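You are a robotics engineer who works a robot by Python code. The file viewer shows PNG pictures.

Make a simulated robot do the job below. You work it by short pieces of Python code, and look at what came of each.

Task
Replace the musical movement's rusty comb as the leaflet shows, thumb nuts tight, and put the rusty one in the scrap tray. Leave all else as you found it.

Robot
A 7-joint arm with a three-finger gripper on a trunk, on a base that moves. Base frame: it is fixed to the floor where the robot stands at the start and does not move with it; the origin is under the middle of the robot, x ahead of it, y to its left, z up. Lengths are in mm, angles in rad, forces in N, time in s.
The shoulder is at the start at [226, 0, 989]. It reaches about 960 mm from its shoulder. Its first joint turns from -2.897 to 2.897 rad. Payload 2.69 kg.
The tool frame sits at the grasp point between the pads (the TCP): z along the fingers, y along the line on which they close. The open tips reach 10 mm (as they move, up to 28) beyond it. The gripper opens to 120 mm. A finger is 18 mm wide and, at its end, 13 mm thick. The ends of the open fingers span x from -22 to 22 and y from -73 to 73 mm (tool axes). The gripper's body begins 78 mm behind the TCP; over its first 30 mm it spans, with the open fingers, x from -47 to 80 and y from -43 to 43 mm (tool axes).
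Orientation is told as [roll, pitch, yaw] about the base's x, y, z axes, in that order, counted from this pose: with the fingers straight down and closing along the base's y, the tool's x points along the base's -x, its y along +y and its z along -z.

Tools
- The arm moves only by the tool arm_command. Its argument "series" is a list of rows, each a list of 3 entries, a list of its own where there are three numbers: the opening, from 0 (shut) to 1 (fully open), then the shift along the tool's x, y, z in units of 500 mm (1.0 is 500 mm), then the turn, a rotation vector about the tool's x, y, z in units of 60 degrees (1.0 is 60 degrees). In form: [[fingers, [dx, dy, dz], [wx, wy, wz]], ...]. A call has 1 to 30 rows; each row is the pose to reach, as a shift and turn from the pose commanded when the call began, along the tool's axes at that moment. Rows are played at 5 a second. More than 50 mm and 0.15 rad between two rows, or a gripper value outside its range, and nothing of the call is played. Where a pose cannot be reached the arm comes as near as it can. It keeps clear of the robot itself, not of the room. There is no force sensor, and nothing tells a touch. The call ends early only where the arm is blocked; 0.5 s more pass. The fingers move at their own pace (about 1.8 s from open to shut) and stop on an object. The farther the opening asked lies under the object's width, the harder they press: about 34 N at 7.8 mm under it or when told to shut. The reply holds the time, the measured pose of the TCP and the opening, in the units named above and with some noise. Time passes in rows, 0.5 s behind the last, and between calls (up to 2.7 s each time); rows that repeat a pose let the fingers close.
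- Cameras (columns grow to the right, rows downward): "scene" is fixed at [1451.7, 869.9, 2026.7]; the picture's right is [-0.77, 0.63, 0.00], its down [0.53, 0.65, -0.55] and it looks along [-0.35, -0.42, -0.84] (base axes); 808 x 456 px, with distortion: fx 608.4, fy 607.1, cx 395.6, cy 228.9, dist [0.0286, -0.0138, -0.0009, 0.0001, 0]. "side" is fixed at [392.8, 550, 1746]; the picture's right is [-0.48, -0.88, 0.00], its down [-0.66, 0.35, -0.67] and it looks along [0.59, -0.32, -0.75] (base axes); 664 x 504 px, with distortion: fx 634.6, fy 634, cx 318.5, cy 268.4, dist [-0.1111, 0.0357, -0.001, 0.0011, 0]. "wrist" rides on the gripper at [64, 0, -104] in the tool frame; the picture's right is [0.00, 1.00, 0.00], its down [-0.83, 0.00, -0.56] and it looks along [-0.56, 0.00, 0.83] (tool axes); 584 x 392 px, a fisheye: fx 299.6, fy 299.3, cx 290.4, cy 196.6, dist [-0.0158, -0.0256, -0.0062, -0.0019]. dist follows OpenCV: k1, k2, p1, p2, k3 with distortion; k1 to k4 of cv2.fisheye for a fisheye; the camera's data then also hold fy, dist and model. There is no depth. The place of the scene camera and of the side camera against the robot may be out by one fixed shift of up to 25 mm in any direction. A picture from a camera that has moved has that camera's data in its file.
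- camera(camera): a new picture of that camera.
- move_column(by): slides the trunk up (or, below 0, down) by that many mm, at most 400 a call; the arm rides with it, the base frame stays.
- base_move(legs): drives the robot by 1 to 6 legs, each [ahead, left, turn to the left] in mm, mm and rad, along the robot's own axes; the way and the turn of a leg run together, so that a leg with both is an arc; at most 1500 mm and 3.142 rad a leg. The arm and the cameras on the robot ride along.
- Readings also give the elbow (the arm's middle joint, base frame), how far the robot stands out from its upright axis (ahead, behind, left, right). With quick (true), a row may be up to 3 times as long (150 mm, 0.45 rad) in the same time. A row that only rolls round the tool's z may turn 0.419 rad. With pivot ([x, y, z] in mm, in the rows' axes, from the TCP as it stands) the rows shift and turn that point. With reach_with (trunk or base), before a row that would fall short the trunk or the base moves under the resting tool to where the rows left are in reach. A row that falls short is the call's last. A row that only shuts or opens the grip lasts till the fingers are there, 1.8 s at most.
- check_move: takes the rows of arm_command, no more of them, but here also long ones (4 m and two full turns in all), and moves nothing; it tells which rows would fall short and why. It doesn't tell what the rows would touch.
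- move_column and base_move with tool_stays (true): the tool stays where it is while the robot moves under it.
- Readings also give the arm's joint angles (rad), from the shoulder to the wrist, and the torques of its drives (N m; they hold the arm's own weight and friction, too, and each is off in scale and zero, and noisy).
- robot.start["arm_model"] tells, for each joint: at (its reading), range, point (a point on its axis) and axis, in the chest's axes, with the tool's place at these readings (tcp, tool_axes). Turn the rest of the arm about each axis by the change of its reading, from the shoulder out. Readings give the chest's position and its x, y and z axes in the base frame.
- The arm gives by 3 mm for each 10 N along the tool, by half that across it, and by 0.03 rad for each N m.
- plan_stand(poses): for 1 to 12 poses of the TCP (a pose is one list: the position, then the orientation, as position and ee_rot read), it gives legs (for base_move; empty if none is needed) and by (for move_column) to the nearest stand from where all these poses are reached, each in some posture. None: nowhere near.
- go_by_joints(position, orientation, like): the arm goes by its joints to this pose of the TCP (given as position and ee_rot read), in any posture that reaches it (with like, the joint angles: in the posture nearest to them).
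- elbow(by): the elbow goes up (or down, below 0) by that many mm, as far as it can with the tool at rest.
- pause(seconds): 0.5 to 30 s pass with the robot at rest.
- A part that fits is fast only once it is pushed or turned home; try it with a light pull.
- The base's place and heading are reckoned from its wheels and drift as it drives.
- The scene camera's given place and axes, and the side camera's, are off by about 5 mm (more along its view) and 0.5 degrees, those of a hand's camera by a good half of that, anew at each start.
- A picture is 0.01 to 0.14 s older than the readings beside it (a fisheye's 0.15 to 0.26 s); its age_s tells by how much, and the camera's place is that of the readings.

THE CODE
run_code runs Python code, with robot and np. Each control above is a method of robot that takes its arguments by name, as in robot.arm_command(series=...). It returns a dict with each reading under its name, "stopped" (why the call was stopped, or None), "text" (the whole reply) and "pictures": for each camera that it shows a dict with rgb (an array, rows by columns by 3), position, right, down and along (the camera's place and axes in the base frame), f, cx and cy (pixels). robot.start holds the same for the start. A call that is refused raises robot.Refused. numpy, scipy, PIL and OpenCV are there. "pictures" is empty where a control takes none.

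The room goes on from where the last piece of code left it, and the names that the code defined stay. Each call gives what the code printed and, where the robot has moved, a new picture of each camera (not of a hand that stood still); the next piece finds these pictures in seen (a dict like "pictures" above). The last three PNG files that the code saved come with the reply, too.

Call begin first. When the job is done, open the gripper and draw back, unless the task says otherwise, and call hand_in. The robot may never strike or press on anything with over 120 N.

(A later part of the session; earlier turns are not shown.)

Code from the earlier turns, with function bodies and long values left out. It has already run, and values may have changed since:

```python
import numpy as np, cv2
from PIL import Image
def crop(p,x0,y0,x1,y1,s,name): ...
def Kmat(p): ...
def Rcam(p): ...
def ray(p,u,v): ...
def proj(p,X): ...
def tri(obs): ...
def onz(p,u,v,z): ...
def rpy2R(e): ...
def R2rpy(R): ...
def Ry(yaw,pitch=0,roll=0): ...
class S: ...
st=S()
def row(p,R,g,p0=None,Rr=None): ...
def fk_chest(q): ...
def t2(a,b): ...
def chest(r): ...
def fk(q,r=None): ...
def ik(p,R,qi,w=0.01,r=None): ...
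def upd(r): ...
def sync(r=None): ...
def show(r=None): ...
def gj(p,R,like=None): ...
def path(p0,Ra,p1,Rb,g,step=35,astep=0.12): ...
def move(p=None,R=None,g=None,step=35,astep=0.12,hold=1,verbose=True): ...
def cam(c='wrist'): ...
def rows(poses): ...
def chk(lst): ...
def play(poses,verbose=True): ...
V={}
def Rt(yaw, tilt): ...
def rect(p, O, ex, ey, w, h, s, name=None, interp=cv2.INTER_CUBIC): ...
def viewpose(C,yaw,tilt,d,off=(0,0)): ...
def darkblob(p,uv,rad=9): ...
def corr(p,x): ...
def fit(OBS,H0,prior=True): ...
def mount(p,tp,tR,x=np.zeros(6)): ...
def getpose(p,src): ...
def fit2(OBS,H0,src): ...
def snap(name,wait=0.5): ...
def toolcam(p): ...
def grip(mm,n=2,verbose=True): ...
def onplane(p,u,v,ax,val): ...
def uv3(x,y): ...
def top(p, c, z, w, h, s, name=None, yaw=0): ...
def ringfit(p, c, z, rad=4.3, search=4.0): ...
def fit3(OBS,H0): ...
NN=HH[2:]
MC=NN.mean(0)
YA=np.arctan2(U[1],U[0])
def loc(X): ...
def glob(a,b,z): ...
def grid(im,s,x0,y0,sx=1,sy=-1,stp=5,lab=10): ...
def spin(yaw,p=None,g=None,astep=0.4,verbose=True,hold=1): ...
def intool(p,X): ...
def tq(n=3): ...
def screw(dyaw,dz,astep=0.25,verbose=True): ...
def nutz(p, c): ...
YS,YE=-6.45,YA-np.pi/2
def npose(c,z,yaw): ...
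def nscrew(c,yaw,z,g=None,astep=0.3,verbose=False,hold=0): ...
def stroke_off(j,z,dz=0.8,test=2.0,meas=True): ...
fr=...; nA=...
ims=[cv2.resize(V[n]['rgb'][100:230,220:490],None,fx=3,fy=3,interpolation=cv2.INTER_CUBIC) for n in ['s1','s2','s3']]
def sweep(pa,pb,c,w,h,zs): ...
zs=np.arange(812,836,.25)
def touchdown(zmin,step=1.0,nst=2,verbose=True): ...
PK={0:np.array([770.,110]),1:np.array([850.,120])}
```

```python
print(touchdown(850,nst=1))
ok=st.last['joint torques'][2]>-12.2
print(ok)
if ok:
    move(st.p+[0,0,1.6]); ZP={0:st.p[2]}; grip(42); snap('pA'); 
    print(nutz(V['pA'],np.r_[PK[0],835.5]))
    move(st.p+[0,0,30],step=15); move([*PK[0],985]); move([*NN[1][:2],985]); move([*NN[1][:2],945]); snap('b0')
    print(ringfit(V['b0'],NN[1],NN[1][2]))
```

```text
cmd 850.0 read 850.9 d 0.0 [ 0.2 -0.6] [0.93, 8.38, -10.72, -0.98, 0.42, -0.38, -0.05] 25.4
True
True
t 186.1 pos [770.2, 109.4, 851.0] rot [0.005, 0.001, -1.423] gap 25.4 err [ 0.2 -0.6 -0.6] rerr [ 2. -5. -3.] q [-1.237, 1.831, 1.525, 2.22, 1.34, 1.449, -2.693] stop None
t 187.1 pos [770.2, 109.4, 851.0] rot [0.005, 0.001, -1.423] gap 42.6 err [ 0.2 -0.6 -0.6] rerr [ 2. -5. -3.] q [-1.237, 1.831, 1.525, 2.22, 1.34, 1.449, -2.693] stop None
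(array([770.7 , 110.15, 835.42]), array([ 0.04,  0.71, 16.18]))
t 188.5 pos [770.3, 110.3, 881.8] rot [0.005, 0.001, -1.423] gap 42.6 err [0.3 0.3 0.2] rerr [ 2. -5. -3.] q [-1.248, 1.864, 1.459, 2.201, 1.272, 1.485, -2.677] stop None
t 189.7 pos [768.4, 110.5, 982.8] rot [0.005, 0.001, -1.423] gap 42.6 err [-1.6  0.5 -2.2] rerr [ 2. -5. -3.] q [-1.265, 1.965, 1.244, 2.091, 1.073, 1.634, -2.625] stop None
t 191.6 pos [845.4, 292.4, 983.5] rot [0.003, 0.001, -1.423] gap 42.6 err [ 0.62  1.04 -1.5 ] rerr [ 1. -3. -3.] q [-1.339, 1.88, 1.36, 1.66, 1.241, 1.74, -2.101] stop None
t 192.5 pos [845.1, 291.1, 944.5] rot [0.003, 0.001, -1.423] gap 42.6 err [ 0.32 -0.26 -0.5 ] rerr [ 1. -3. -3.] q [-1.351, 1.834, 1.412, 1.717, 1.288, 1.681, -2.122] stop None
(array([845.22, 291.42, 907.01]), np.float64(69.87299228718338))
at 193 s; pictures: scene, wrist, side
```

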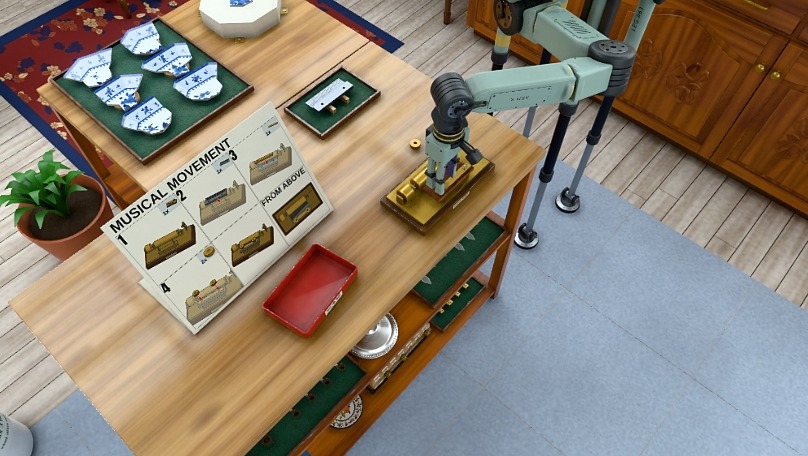

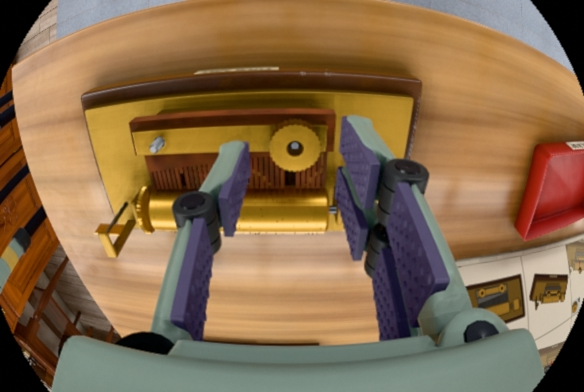

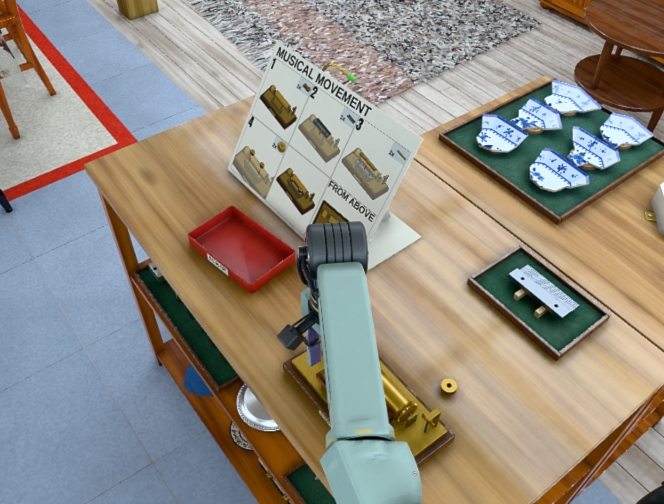

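```python
st.yaw=YE
move(npose(NN[1],923.5,YE)[0],step=8)
nscrew(NN[1],YS,923.5,40/120,astep=0.4); show()
grip(15,2)
for k in range(4):
    r=nscrew(NN[1],st.yaw+0.06,923.5,astep=0.03); print(r['joint torques'])
nscrew(NN[1],YE,924.3); grip(40,1); p=snap('s3'); print(nutz(p,NN[1]))
nB=1
for i in range(3):
    fr=stroke_off(1,923.5+0.8*nB); nB+=1
    if fr: break
print(nB,fr)
```

```text
t 194.0 pos [845.5, 292.1, 922.7] rot [0.005, 0.001, -1.423] gap 42.6 err [ 1.31  0.83 -0.8 ] rerr [ 2. -5. -3.] q [-1.351, 1.794, 1.431, 1.738, 1.33, 1.663, -2.133] stop None
t 197.5 pos [846.0, 292.1, 922.6] rot [-0.002, -0.006, -0.17] gap 39.8 err [ 1.31  1.34 -0.9 ] rerr [-3. -6. -3.] q [-1.333, 1.7, 1.356, 1.735, 1.405, 1.754, 2.882] stop None
t 198.6 pos [846.0, 291.9, 922.5] rot [-0.004, -0.006, -0.17] gap 25.3 err [ 1.31  1.14 -1.  ] rerr [-5. -5. -3.] q [-1.333, 1.698, 1.358, 1.735, 1.405, 1.754, 2.882] stop None
[-1.24, 12.35, -14.56, 0.01, 0.25, 0.58, -0.13]
[-0.37, 12.79, -15.1, -0.45, 0.15, 0.02, -0.07]
[-0.46, 12.35, -14.87, -0.1, 0.23, -0.21, -0.01]
[-0.22, 12.42, -14.94, -0.14, 0.25, -0.2, -0.07]
t 206.1 pos [845.5, 292.4, 921.7] rot [0.002, -0.004, -1.415] gap 40.3 err [ 1.31  1.13 -2.6 ] rerr [-4. -3.  5.] q [-1.363, 1.915, 1.527, 1.735, 1.225, 1.552, -2.101] stop None
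(array([844.66, 291.33, 908.73]), array([-0.01,  0.47, 15.57]))
gap 25.2 tq [-0.3, 12.35, -13.94, -2.75, 0.51, 0.07, -0.01] [0.22, 13.05, -18.09, -4.29, 0.45, -0.14, 0.01] read rise 0.0 nut in hand [ 0.01  0.7  16.92]
   nut top 909.66
gap 25.4 tq [-0.37, 12.25, -14.73, -2.53, 0.58, -0.05, -0.11] [0.11, 13.6, -17.65, -3.72, 0.38, -0.17, -0.04] read rise 0.0 nut in hand [-0.01  0.35 16.1 ]
   nut top 910.02
gap 25.0 tq [-0.01, 12.31, -14.66, -2.8, 0.43, 0.35, -0.07] [-1.79, 13.28, -15.95, -3.93, 1.16, 0.62, -0.02] read rise 0.0 nut in hand [ 0.   0.6 17.2]
   nut top 910.94
4 False
at 243 s; pictures: scene, wrist, side
```

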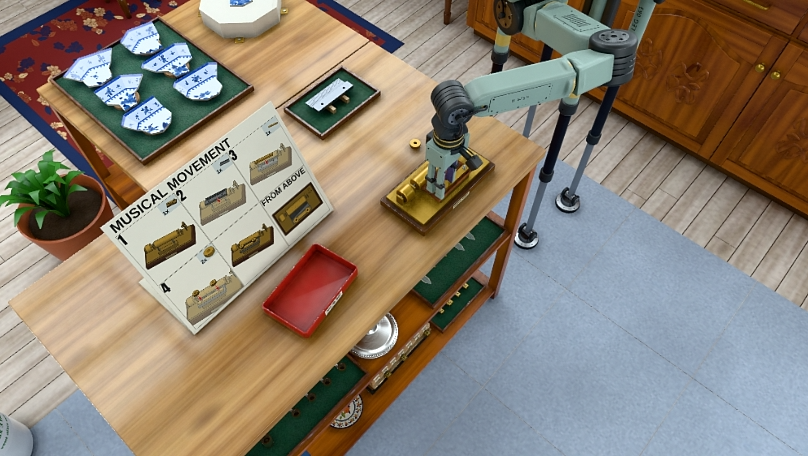

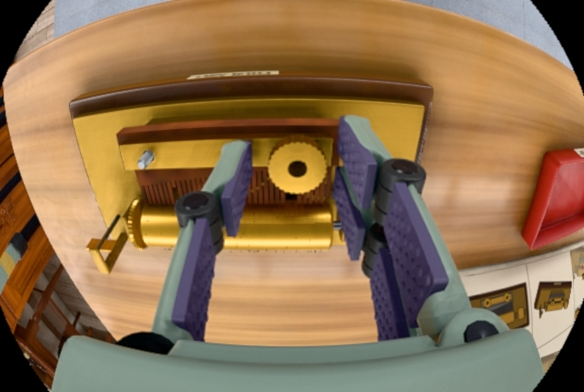

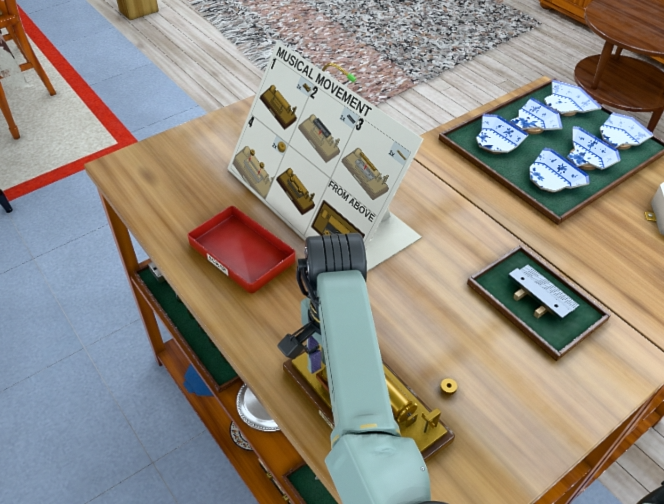

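```python
for i in range(3):
    fr=stroke_off(1,923.5+0.8*nB); nB+=1
    if fr: break
print(nB,fr)
if fr:
    move(st.p+[0,0,5],step=2.5); print(st.last['joint torques'])
    if abs(st.mp[2]-st.p[2])<3: move(st.p+[0,0,15],step=5); move(st.p+[0,0,30]); snap('b1')
```

```text
gap 25.1 tq [0.17, 11.94, -14.82, -3.0, 0.38, -0.23, -0.06] [0.45, 11.74, -14.72, -1.38, 0.3, -0.11, -0.04] read rise 0.5 nut in hand [ 0.01  0.69 15.74]
   nut top 911.54
gap 25.0 tq [-0.83, 12.38, -14.74, -2.93, 0.57, 0.13, -0.05] [-0.2, 11.59, -14.38, -1.51, -0.27, 0.92, -0.08] read rise 1.3 nut in hand [-0.03 -0.18 15.83]
6 True
t 267.3 pos [844.2, 291.7, 932.9] rot [0.005, -0.003, -1.422] gap 25.0 err [ 0.01  0.43 -2.4 ] rerr [-2. -5. -2.] q [-1.368, 1.936, 1.518, 1.728, 1.199, 1.557, -2.087] stop None
[0.34, 12.19, -15.28, -3.2, 0.25, 0.01, -0.05]
t 268.2 pos [843.4, 292.2, 948.6] rot [0.005, -0.002, -1.422] gap 25.0 err [-0.79  0.93 -1.7 ] rerr [-1. -5. -2.] q [-1.367, 1.955, 1.499, 1.71, 1.18, 1.578, -2.079] stop None
t 268.9 pos [842.9, 290.1, 980.6] rot [0.003, -0.003, -1.422] gap 25.0 err [-1.29 -1.17  0.3 ] rerr [-3. -3. -2.] q [-1.358, 1.932, 1.412, 1.676, 1.19, 1.676, -2.087] stop None
at 269 s; pictures: scene, wrist, side
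```

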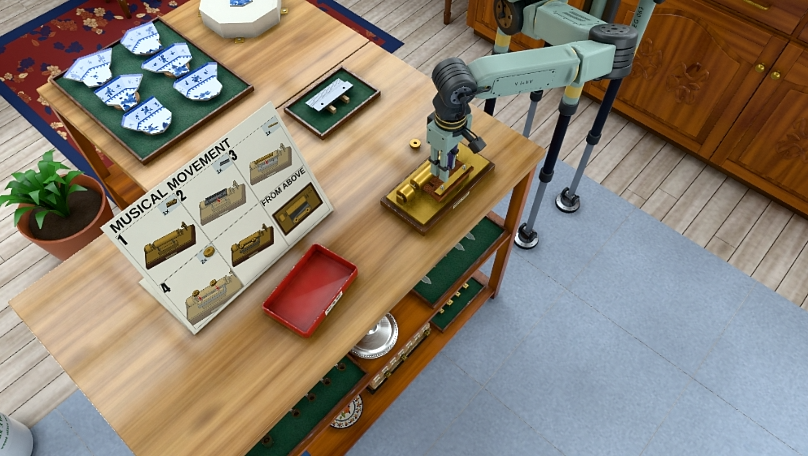

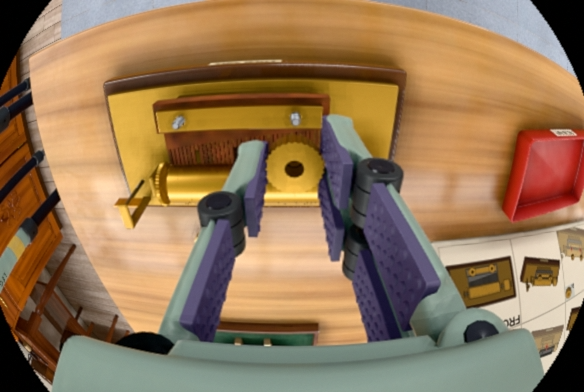

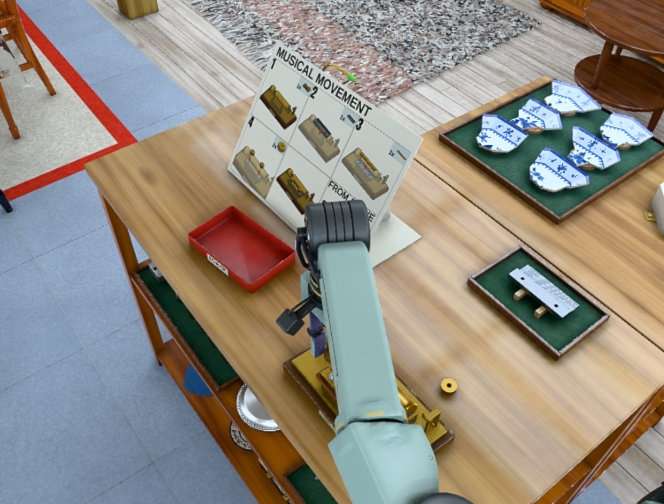

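```python
def touchdown(zmin,step=1.0,thr=2.0,verbose=True):
    base=[]
    while st.p[2]-step>=zmin-1e-6:
        r=move(st.p-[0,0,step],hold=0,verbose=False); T=np.array(r['joint torques'])
        # vertical force from all drives
        q=np.array(r['joint angles']); p,_,_=fk(q); Jz=np.array([(fk(q+np.eye(7)[i]*1e-4)[0][2]-p[2])/1e-4/1000 for i in range(7)])
        f=-(T@Jz)/(Jz@Jz)
        df=f-np.median(base[:3]) if base else 0; base.append(f)
        if verbose: print('cmd %.1f read %.1f  F %.1f'%(st.p[2],st.mp[2],df),st.mp[:2]-st.p[:2],r['joint torques'],r['finger_gap'])
        if df>thr: return True
    return False
move([*PK[1],980]); move([*PK[1],875],step=25); move([*PK[1],858],step=8)
ok=touchdown(848,thr=4.5); print(ok)
if ok:
    move(st.p+[0,0,1.5]); ZP[1]=st.p[2]; grip(42); snap('pB'); print(nutz(V['pB'],np.r_[PK[1],835.5]))
    move(st.p+[0,0,30],step=15); move([*PK[1],985]); move(glob(0,-10,985)); grip(120,1); move(glob(0,-10,945)); snap('k1')
    im=top(V['k1'],MC,892.5,140,40,9,yaw=YA); Image.fromarray(grid(im,9,-70,20)).save('a.png')
```

```text
t 271.1 pos [850.6, 119.8, 978.4] rot [0.003, -0.003, -1.422] gap 25.0 err [ 0.6 -0.2 -1.6] rerr [-3. -3. -2.] q [-1.105, 1.948, 1.368, 1.833, 1.154, 1.649, -2.505] stop None
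t 272.7 pos [849.7, 120.5, 874.9] rot [0.005, -0.003, -1.422] gap 25.0 err [-0.3  0.5 -0.1] rerr [-2. -5. -2.] q [-1.103, 1.831, 1.534, 1.939, 1.316, 1.504, -2.552] stop None
t 273.6 pos [849.4, 121.6, 856.7] rot [0.003, -0.003, -1.422] gap 25.0 err [-0.6  1.6 -1.3] rerr [-3. -3. -2.] q [-1.1, 1.812, 1.566, 1.946, 1.344, 1.482, -2.557] stop None
cmd 857.0 read 856.7  F 0.0 [ 0.5 -0.8] [0.12, 11.0, -15.03, -0.95, 0.39, -0.23, -0.07] 25.0
cmd 856.0 read 855.2  F 0.2 [-1.3  1.6] [0.43, 10.95, -15.08, -0.38, 0.39, -0.18, -0.05] 25.0
cmd 855.0 read 855.4  F -0.0 [ 0.4 -0.6] [0.72, 10.77, -15.22, -0.56, 0.34, -0.29, -0.09] 25.0
cmd 854.0 read 853.1  F -0.4 [-1.4  0.5] [0.58, 10.85, -15.35, -0.66, 0.36, -0.22, -0.04] 25.0
cmd 853.0 read 852.9  F -1.0 [ 0.  -0.6] [0.27, 11.34, -15.37, -0.56, 0.35, -0.28, -0.13] 25.0
cmd 852.0 read 850.3  F -0.2 [ 0.1 -0.3] [0.72, 11.38, -14.64, -1.7, 0.16, -0.22, -0.07] 25.0
cmd 851.0 read 850.3  F 2.5 [ 0.  -0.3] [0.11, 10.59, -13.83, -0.8, 0.42, -0.46, -0.02] 25.0
cmd 850.0 read 850.3  F 5.3 [ 0.  -0.3] [0.21, 10.62, -12.36, -0.21, 0.29, -0.43, -0.11] 25.0
True
t 277.6 pos [850.0, 119.7, 850.3] rot [0.005, -0.003, -1.422] gap 25.0 err [ 0.  -0.3 -1.2] rerr [-2. -5. -2.] q [-1.098, 1.805, 1.578, 1.95, 1.356, 1.473, -2.56] stop None
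t 278.6 pos [850.3, 120.8, 850.2] rot [0.005, -0.003, -1.422] gap 42.1 err [ 0.3  0.8 -1.3] rerr [-2. -5. -2.] q [-1.098, 1.805, 1.58, 1.95, 1.358, 1.471, -2.56] stop None
(array([849.83, 119.97, 836.49]), array([-0.01, -0.17, 15.01]))
t 280.0 pos [849.8, 119.0, 879.8] rot [0.005, -0.003, -1.422] gap 42.1 err [-0.2 -1.  -1.7] rerr [-2. -5. -2.] q [-1.105, 1.843, 1.527, 1.936, 1.304, 1.508, -2.548] stop None
t 281.2 pos [848.7, 119.3, 984.1] rot [0.005, -0.003, -1.422] gap 42.1 err [-1.3 -0.7 -0.9] rerr [-2. -5. -2.] q [-1.107, 1.957, 1.358, 1.829, 1.143, 1.656, -2.503] stop None
t 282.6 pos [806.7, 274.5, 983.8] rot [0.007, -0.007, -1.422] gap 42.1 err [-0.16 -0.98 -1.2 ] rerr [-6. -8. -2.] q [-1.435, 1.885, 1.312, 1.813, 1.196, 1.726, -2.171] stop None
t 284.0 pos [806.5, 274.7, 983.8] rot [0.005, -0.006, -1.424] gap 119.5 err [-0.36 -0.78 -1.2 ] rerr [-5. -6. -4.] q [-1.433, 1.885, 1.312, 1.813, 1.197, 1.726, -2.171] stop None
t 285.0 pos [805.9, 275.6, 943.3] rot [0.003, -0.006, -1.424] gap 119.5 err [-0.96  0.12 -1.7 ] rerr [-5. -4. -4.] q [-1.442, 1.84, 1.375, 1.866, 1.253, 1.667, -2.187] stop None
at 285 s; pictures: scene, wrist, side, a.png
```

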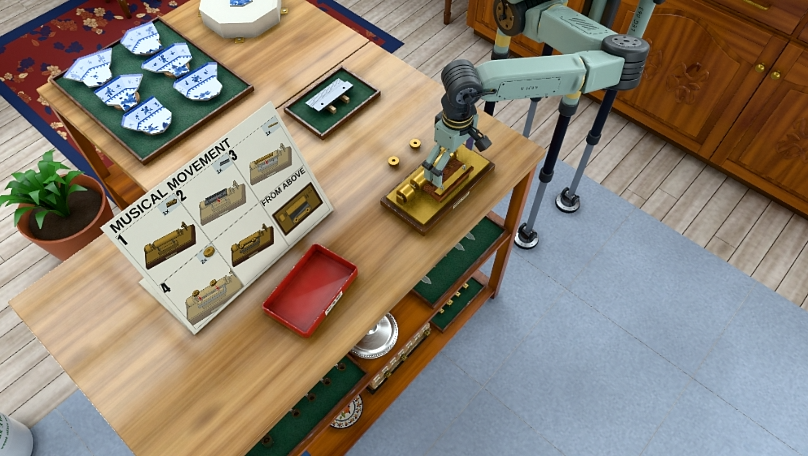

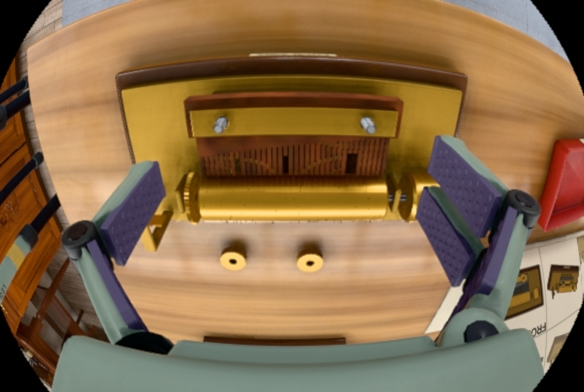

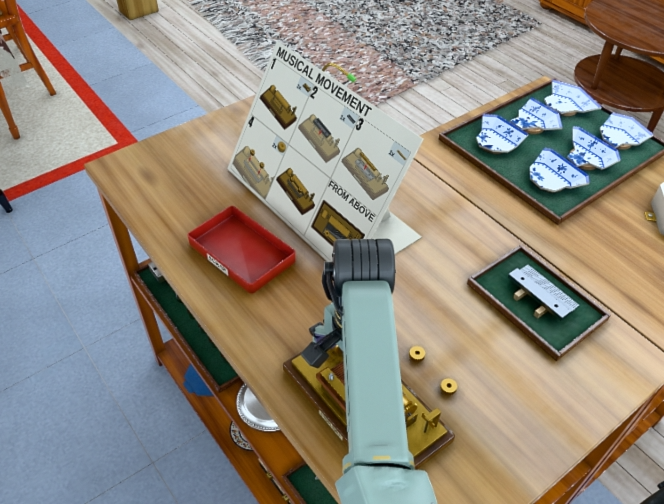

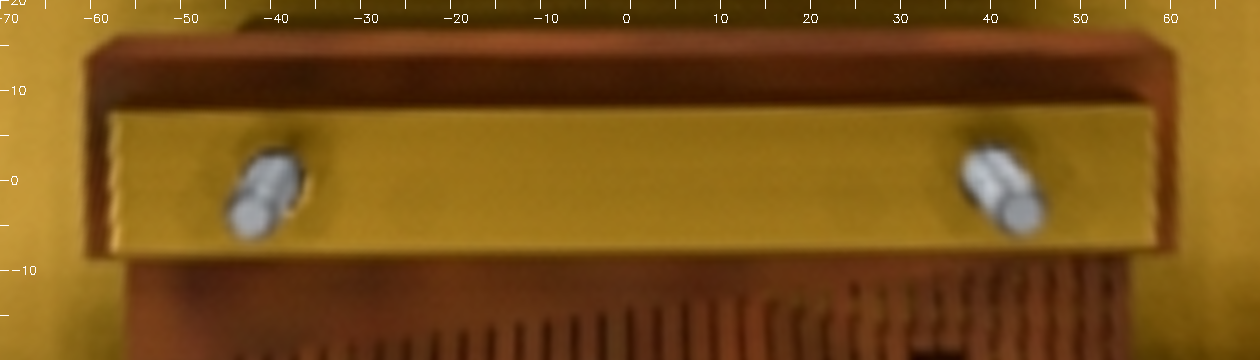

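```python
YG=YA-2*np.pi
move(glob(0,0,965)); grip(21,1); spin(YG); move(glob(0,0,935)); snap('k2')
move(glob(0,0,917),step=6); snap('k3')
ok=touchdown(907,thr=4.0); print(ok); snap('k4')
crop(V['k4'],200,0,400,300,3.5,'a.png')
```

```text
t 286.2 pos [805.7, 286.2, 963.6] rot [0.005, -0.006, -1.424] gap 119.4 err [ 0.34  0.83 -1.4 ] rerr [-5. -6. -4.] q [-1.45, 1.847, 1.339, 1.833, 1.239, 1.709, -2.157] stop None
t 287.7 pos [805.6, 286.1, 963.7] rot [0.003, -0.006, -1.424] gap 21.0 err [ 0.24  0.73 -1.3 ] rerr [-5. -4. -4.] q [-1.45, 1.847, 1.339, 1.833, 1.239, 1.709, -2.157] stop None
t 291.1 pos [805.4, 286.0, 964.0] rot [-0.005, 0.001, 0.145] gap 21.0 err [ 0.04  0.63 -1.  ] rerr [-5.  0. -6.] q [-1.438, 1.815, 1.319, 1.829, 1.26, 1.742, 2.55] stop None
t 291.9 pos [804.6, 285.4, 933.9] rot [-0.005, 0.001, 0.149] gap 21.0 err [-0.76  0.03 -1.1 ] rerr [-5.  0. -2.] q [-1.445, 1.777, 1.363, 1.866, 1.307, 1.703, 2.532] stop None
t 293.3 pos [803.7, 283.9, 916.4] rot [-0.005, 0.001, 0.149] gap 21.0 err [-1.66 -1.47 -0.6 ] rerr [-5.  0. -2.] q [-1.449, 1.754, 1.391, 1.883, 1.335, 1.681, 2.527] stop None
cmd 916.0 read 915.1  F 0.0 [-0.76  1.93] [0.44, 11.14, -15.04, -1.03, 0.27, -0.19, -0.01] 21.0
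cmd 915.0 read 913.9  F 1.2 [-0.46 -0.67] [-0.38, 11.0, -14.57, -0.34, 0.41, -0.18, 0.0] 21.0
cmd 914.0 read 913.0  F -0.4 [-1.26  0.23] [-0.09, 11.3, -14.93, -0.31, 0.31, -0.19, -0.07] 21.0
cmd 913.0 read 911.5  F 0.3 [0.64 0.53] [0.65, 10.78, -14.98, -1.04, 0.21, -0.18, -0.01] 21.0
cmd 912.0 read 910.6  F -0.2 [-0.56  0.53] [0.02, 11.02, -15.28, -0.19, 0.22, -0.07, -0.05] 20.5
cmd 911.0 read 910.6  F 3.1 [-0.96  0.03] [0.48, 10.72, -13.42, -1.0, 0.03, 0.26, 0.02] 20.9
cmd 910.0 read 910.6  F 6.0 [-0.96  0.03] [0.23, 10.19, -12.38, 0.45, 0.36, -0.19, -0.09] 20.9
True
at 298 s; pictures: scene, wrist, side, a.png
```

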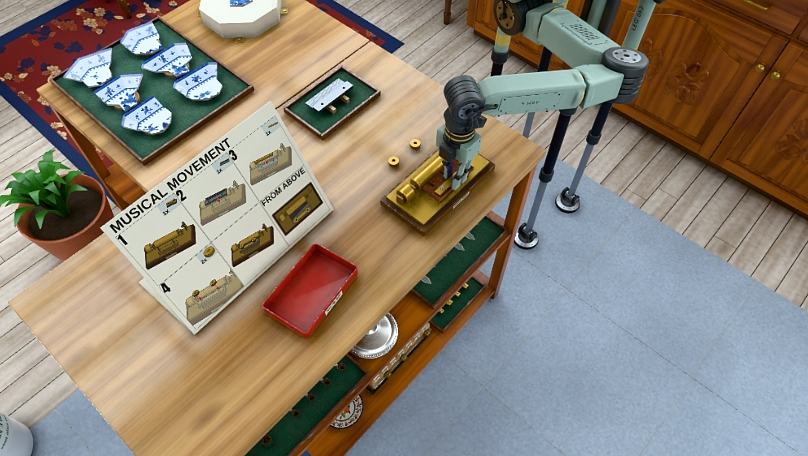

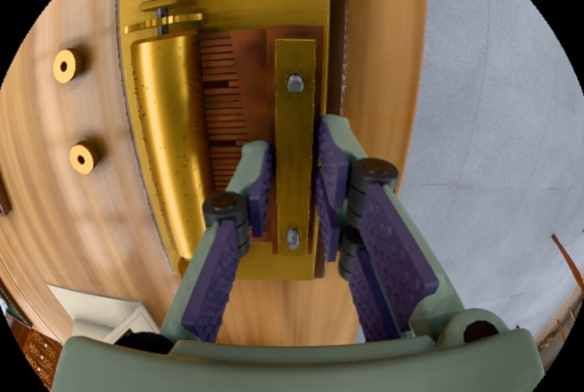

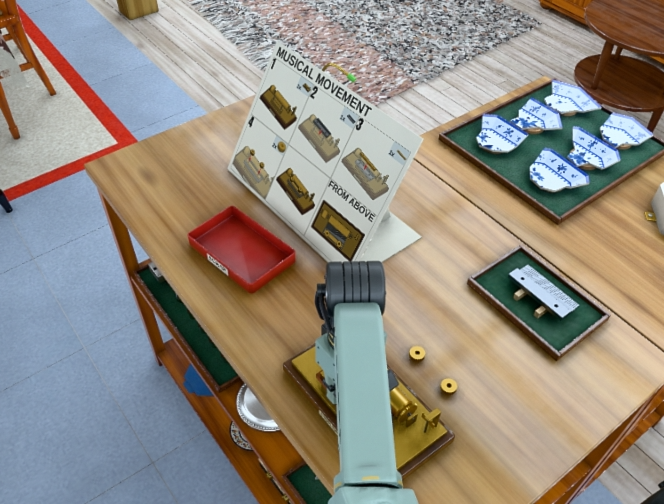

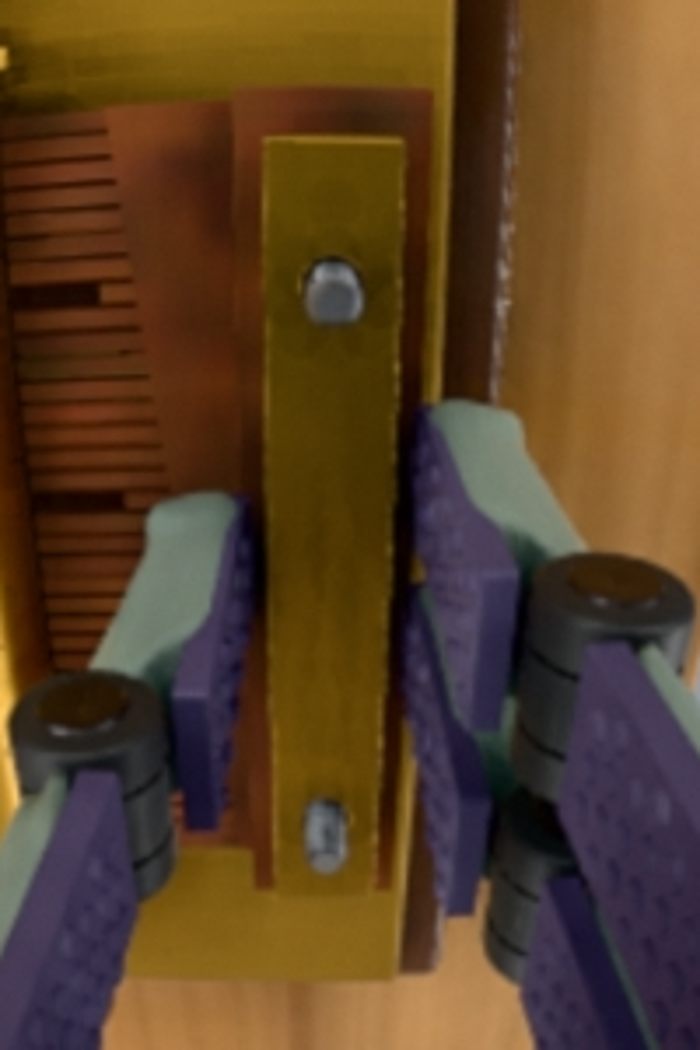

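```python
move(glob(0,0,913.3)); grip(5,2); snap('k5'); print(st.last['joint torques'])
for dz in [2,3,5,5]:
    move(st.p+[0,0,dz],step=1.5); print(st.last['joint torques'])
snap('k6')
move(st.p+[0,0,10],step=5); snap('k7')
ims=[cv2.resize(V[n]['rgb'][10:290,240:350],None,fx=3.5,fy=3.5,interpolation=cv2.INTER_CUBIC) for n in ['k5','k6','k7']]
Image.fromarray(np.hstack(ims)).save('a.png')
```

```text
t 298.5 pos [805.4, 285.0, 912.2] rot [-0.005, 0.001, 0.149] gap 20.9 err [ 0.04 -0.37 -1.1 ] rerr [-5.  0. -2.] q [-1.449, 1.749, 1.396, 1.887, 1.342, 1.676, 2.527] stop None
t 299.4 pos [805.4, 285.1, 912.3] rot [-0.005, 0.001, 0.149] gap 16.1 err [ 0.04 -0.27 -1.  ] rerr [-5.  0. -2.] q [-1.449, 1.749, 1.396, 1.887, 1.342, 1.676, 2.527] stop None
[0.24, 11.33, -15.22, -0.38, 0.25, -0.14, -0.01]
t 300.8 pos [804.8, 285.4, 914.2] rot [-0.005, 0.001, 0.149] gap 16.1 err [-0.56  0.03 -1.1 ] rerr [-5.  0. -2.] q [-1.449, 1.752, 1.393, 1.883, 1.339, 1.679, 2.527] stop None
[0.41, 11.13, -15.17, -1.37, 0.34, -0.21, -0.06]
t 301.5 pos [805.4, 284.0, 917.5] rot [-0.005, 0.001, 0.149] gap 16.1 err [ 0.04 -1.37 -0.8 ] rerr [-5.  0. -2.] q [-1.447, 1.756, 1.388, 1.881, 1.333, 1.682, 2.529] stop None
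[0.48, 11.67, -15.7, -1.44, 0.07, 0.03, 0.02]
t 302.6 pos [806.0, 285.7, 921.1] rot [-0.005, 0.001, 0.149] gap 16.1 err [ 0.64  0.33 -2.2 ] rerr [-5.  0. -2.] q [-1.445, 1.761, 1.381, 1.876, 1.325, 1.689, 2.531] stop None
[0.14, 11.3, -15.76, -1.77, 0.17, -0.01, -0.03]
t 303.7 pos [806.4, 284.4, 927.0] rot [-0.005, 0.001, 0.149] gap 16.1 err [ 1.04 -0.97 -1.3 ] rerr [-5.  0. -2.] q [-1.445, 1.768, 1.374, 1.871, 1.318, 1.695, 2.531] stop None
[0.69, 12.03, -15.49, -1.7, 0.1, 0.01, 0.03]
t 305.0 pos [805.0, 285.1, 936.9] rot [-0.005, 0.001, 0.149] gap 16.1 err [-0.36 -0.27 -1.4 ] rerr [-5.  0. -2.] q [-1.442, 1.78, 1.356, 1.859, 1.302, 1.709, 2.534] stop None
at 306 s; pictures: scene, wrist, side, a.png
```

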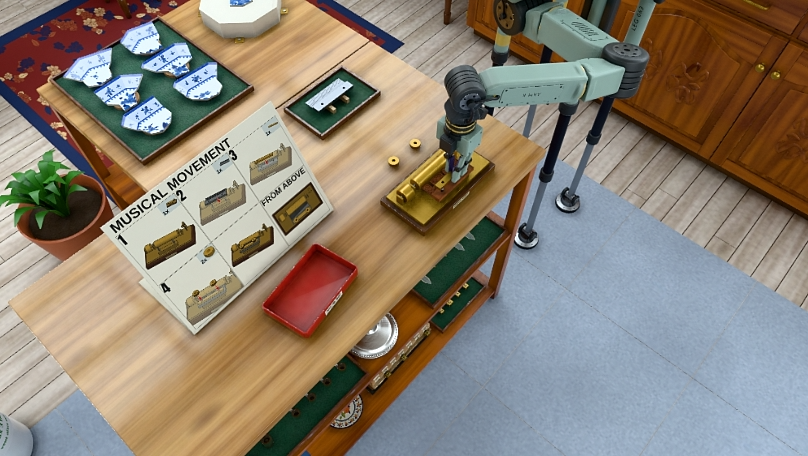

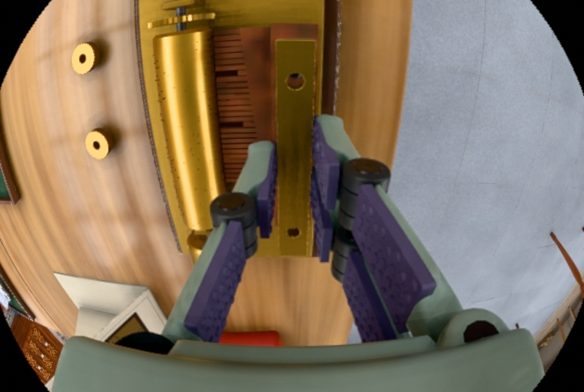

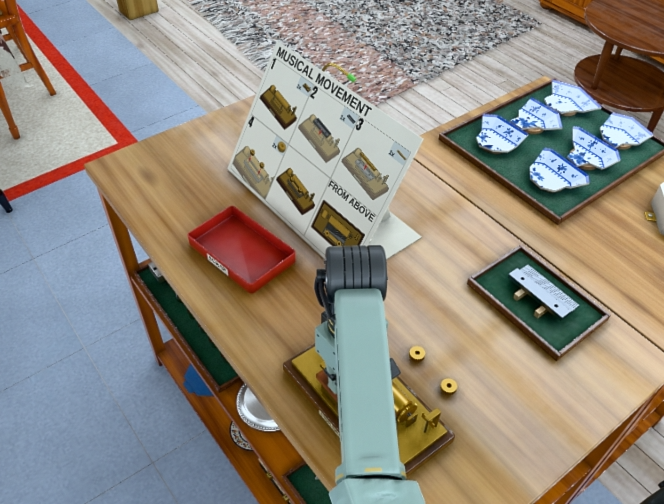

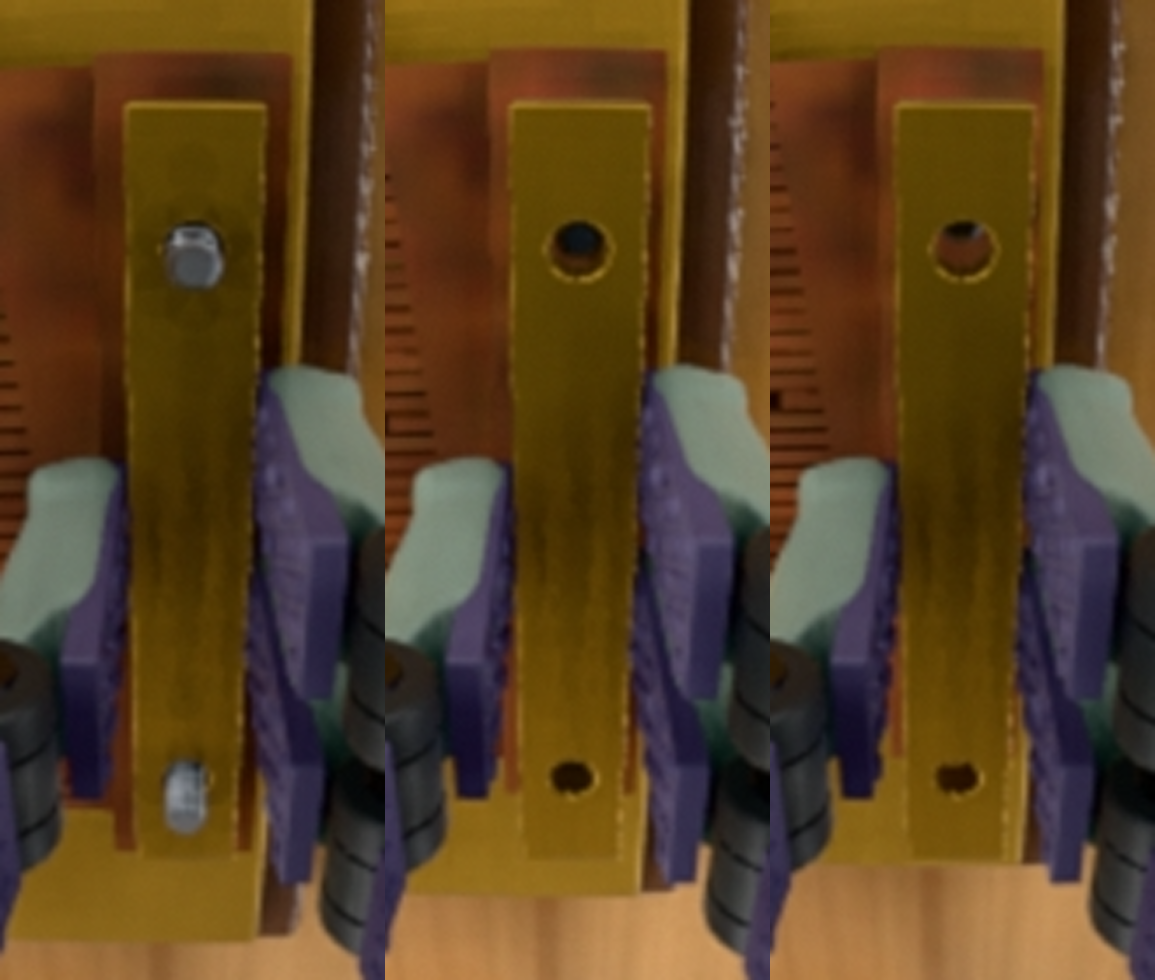

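```python
PB=np.array([770.,25])
move(glob(0,0,985)); move([*PB,985]); move([*PB,875],step=25); move([*PB,856],step=8)
ok=touchdown(846,thr=4.0); print(ok)
if ok:
    move(st.p+[0,0,1.5]); ZB=st.p[2]; snap('k8'); grip(28); snap('k9')
    move(st.p+[0,0,30],step=15); move([*PB,985]); move(glob(0,0,985)); grip(34,1); move(glob(0,0,935)); snap('r1')
    crop(V['r1'],180,0,400,300,3.5,'a.png')
```

```text
t 306.3 pos [804.6, 286.3, 983.7] rot [-0.005, 0.001, 0.149] gap 16.1 err [-0.76  0.93 -1.3 ] rerr [-5.  0. -2.] q [-1.431, 1.836, 1.286, 1.799, 1.236, 1.773, 2.55] stop None
t 308.5 pos [769.2, 24.6, 984.4] rot [-0.003, -0.001, 0.15] gap 16.1 err [-0.8 -0.4 -0.6] rerr [-3. -1. -1.] q [-1.035, 1.958, 1.241, 2.082, 1.073, 1.646, 1.859] stop None
t 310.0 pos [770.7, 23.7, 873.5] rot [-0.003, -0.003, 0.15] gap 16.1 err [ 0.7 -1.3 -1.5] rerr [-3. -3. -1.] q [-1.016, 1.836, 1.468, 2.203, 1.299, 1.494, 1.801] stop None
t 310.9 pos [769.7, 24.9, 854.9] rot [-0.003, -0.003, 0.15] gap 16.1 err [-0.3 -0.1 -1.1] rerr [-3. -3. -1.] q [-1.012, 1.817, 1.51, 2.217, 1.339, 1.47, 1.792] stop None
cmd 855.0 read 854.7  F 0.0 [ 0.  -0.8] [0.26, 9.22, -14.39, -1.48, 0.24, -0.2, -0.11] 16.1
cmd 854.0 read 853.2  F 0.5 [-0.5 -0.3] [0.47, 9.37, -14.33, -0.68, 0.35, -0.21, -0.06] 16.1
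cmd 853.0 read 852.0  F 0.0 [-0.9 -0.6] [0.78, 9.89, -14.15, -0.58, 0.28, -0.21, -0.1] 16.1
cmd 852.0 read 851.9  F 0.4 [-0.9 -0.6] [0.24, 10.01, -13.77, -1.21, 0.39, -0.24, -0.09] 16.1
cmd 851.0 read 851.5  F 0.7 [-0.9 -0.7] [0.11, 9.67, -13.88, -0.93, 0.34, -0.21, -0.03] 16.1
cmd 850.0 read 849.8  F -0.1 [-0.1  0.1] [0.42, 9.71, -14.23, -0.75, 0.27, -0.19, -0.07] 16.1
cmd 849.0 read 849.3  F 1.6 [-0.1  0.1] [-0.07, 9.9, -13.27, -1.18, 0.18, -0.13, -0.02] 16.1
cmd 848.0 read 849.3  F 4.6 [-0.1  0.1] [0.29, 9.51, -12.31, -0.55, 0.49, -0.44, -0.12] 16.1
True
t 315.1 pos [769.9, 25.0, 849.3] rot [-0.003, -0.001, 0.15] gap 16.1 err [-0.1  0.  -0.2] rerr [-3. -1. -1.] q [-1.011, 1.808, 1.525, 2.218, 1.353, 1.463, 1.789] stop None
t 316.4 pos [769.9, 25.0, 849.3] rot [-0.003, -0.001, 0.15] gap 27.4 err [-0.1  0.  -0.2] rerr [-3. -1. -1.] q [-1.011, 1.808, 1.525, 2.218, 1.353, 1.463, 1.789] stop None
t 317.9 pos [770.3, 24.1, 879.8] rot [-0.003, -0.001, 0.15] gap 27.4 err [ 0.3 -0.9  0.3] rerr [-3. -1. -1.] q [-1.021, 1.84, 1.454, 2.203, 1.285, 1.503, 1.805] stop None
t 319.2 pos [769.7, 24.8, 983.1] rot [-0.003, -0.001, 0.15] gap 27.4 err [-0.3 -0.2 -1.9] rerr [-3. -1. -1.] q [-1.031, 1.944, 1.234, 2.084, 1.08, 1.658, 1.854] stop None
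t 321.3 pos [805.7, 285.3, 982.7] rot [-0.004, -0.001, 0.15] gap 27.4 err [ 0.34 -0.07 -2.3 ] rerr [-4. -2. -1.] q [-1.431, 1.841, 1.292, 1.801, 1.234, 1.768, 2.55] stop None
t 321.8 pos [805.7, 285.5, 982.6] rot [-0.003, -0.001, 0.15] gap 33.5 err [ 0.34  0.13 -2.4 ] rerr [-3. -1. -1.] q [-1.431, 1.843, 1.292, 1.801, 1.234, 1.768, 2.55] stop None
t 322.6 pos [806.8, 285.1, 933.8] rot [-0.003, 0.001, 0.15] gap 33.5 err [ 1.44 -0.27 -1.2 ] rerr [-3.  1. -1.] q [-1.442, 1.777, 1.363, 1.862, 1.309, 1.705, 2.531] stop None
at 323 s; pictures: scene, wrist, side, a.png
```

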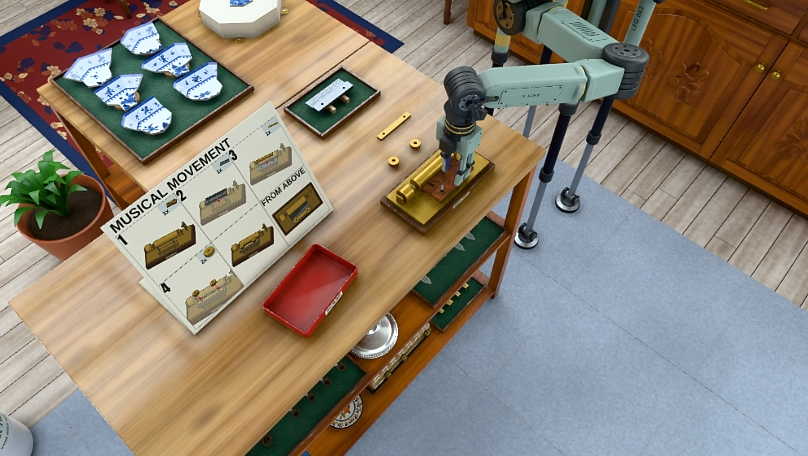

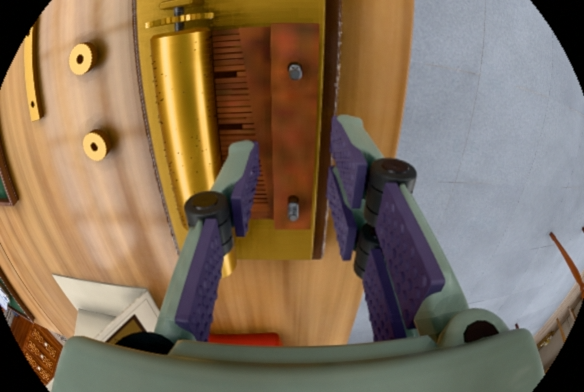

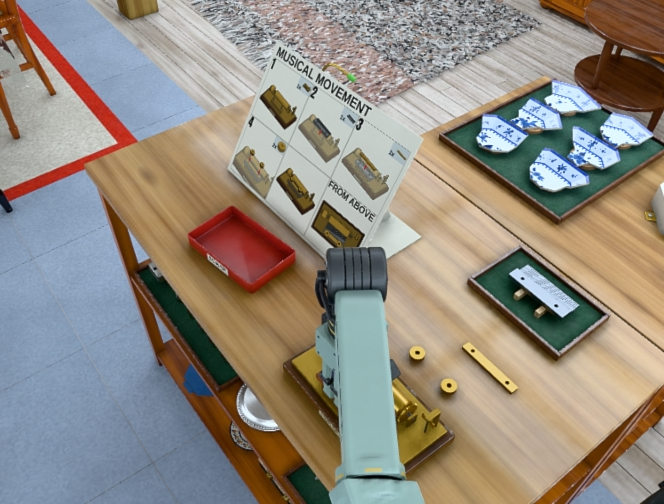

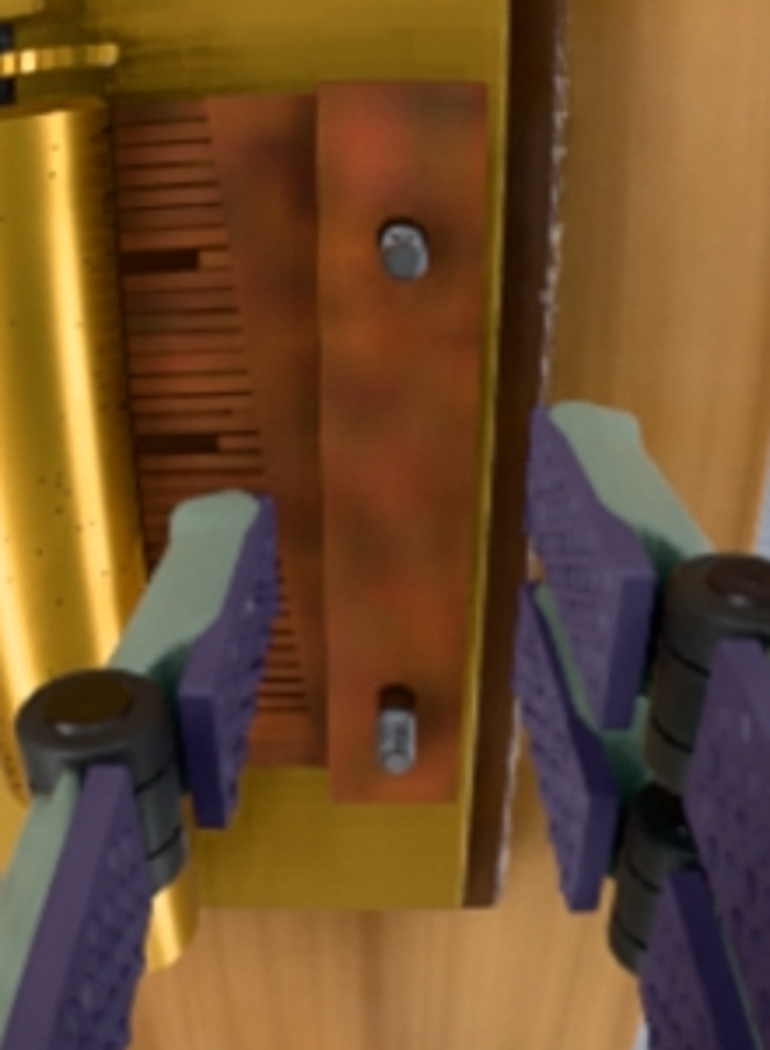

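```python
grip(30,1); move(glob(0,0,915),step=8); move(glob(0,0,910),step=3)
ok=touchdown(905.5,step=1.5,thr=4.0); print('touch',ok)
if not ok:
    snap('r2'); grip(10,2); snap('r3'); print(st.last['joint torques'])
    for dz in [2,3,5]:
        move(st.p+[0,0,dz],step=1.5); print(st.last['joint torques'])
    snap('r4')
    ims=[cv2.resize(V[n]['rgb'][0:290,190:350],None,fx=3,fy=3,interpolation=cv2.INTER_CUBIC) for n in ['r2','r3','r4']]
    Image.fromarray(np.hstack(ims)).save('a.png')
```

```text
t 324.0 pos [805.7, 284.8, 933.5] rot [-0.003, -0.001, 0.15] gap 29.5 err [ 0.34 -0.57 -1.5 ] rerr [-3. -1. -1.] q [-1.442, 1.777, 1.363, 1.862, 1.309, 1.705, 2.531] stop None
t 325.0 pos [806.5, 284.3, 914.0] rot [-0.003, -0.001, 0.15] gap 29.5 err [ 1.14 -1.07 -1.  ] rerr [-3. -1. -1.] q [-1.445, 1.752, 1.395, 1.883, 1.34, 1.679, 2.525] stop None
t 325.8 pos [804.6, 284.6, 910.0] rot [-0.004, -0.001, 0.15] gap 29.5 err [-0.76 -0.77  0.  ] rerr [-4. -2. -1.] q [-1.447, 1.745, 1.401, 1.888, 1.349, 1.672, 2.524] stop None
cmd 908.5 read 907.6  F 0.0 [ 2.04 -0.17] [-0.15, 11.67, -15.0, -0.64, 0.3, -0.21, -0.11] 29.5
cmd 907.0 read 906.5  F 1.4 [-0.76 -0.07] [0.25, 11.17, -14.71, 0.07, 0.43, -0.22, -0.01] 29.5
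cmd 905.5 read 904.9  F 1.5 [-0.46 -0.67] [-0.23, 10.96, -14.28, -0.24, 0.28, -0.22, -0.06] 29.5
touch False
t 328.8 pos [804.9, 284.6, 904.6] rot [-0.003, -0.001, 0.15] gap 23.7 err [-0.46 -0.77 -0.9 ] rerr [-3. -1. -1.] q [-1.447, 1.74, 1.408, 1.892, 1.356, 1.667, 2.524] stop None
[0.02, 11.32, -15.94, -0.57, 0.19, -0.31, -0.13]
t 330.0 pos [804.8, 284.7, 905.3] rot [-0.003, 0.001, 0.15] gap 23.7 err [-0.56 -0.67 -2.2 ] rerr [-3.  1. -1.] q [-1.447, 1.742, 1.407, 1.892, 1.354, 1.669, 2.524] stop None
[0.55, 12.34, -16.98, -1.41, 0.14, 0.0, 0.01]
t 330.7 pos [805.4, 284.5, 908.3] rot [-0.003, -0.001, 0.15] gap 23.7 err [ 0.04 -0.87 -2.2 ] rerr [-3. -1. -1.] q [-1.447, 1.745, 1.401, 1.888, 1.349, 1.674, 2.524] stop None
[0.88, 12.0, -16.94, -1.81, 0.25, -0.01, -0.07]
t 331.8 pos [806.3, 285.6, 914.1] rot [-0.003, 0.001, 0.15] gap 23.7 err [ 0.94  0.23 -1.4 ] rerr [-3.  1. -1.] q [-1.445, 1.752, 1.393, 1.881, 1.34, 1.681, 2.527] stop None
[0.5, 12.35, -16.63, -1.45, 0.2, -0.18, -0.03]
at 332 s; pictures: scene, wrist, side, a.png
```

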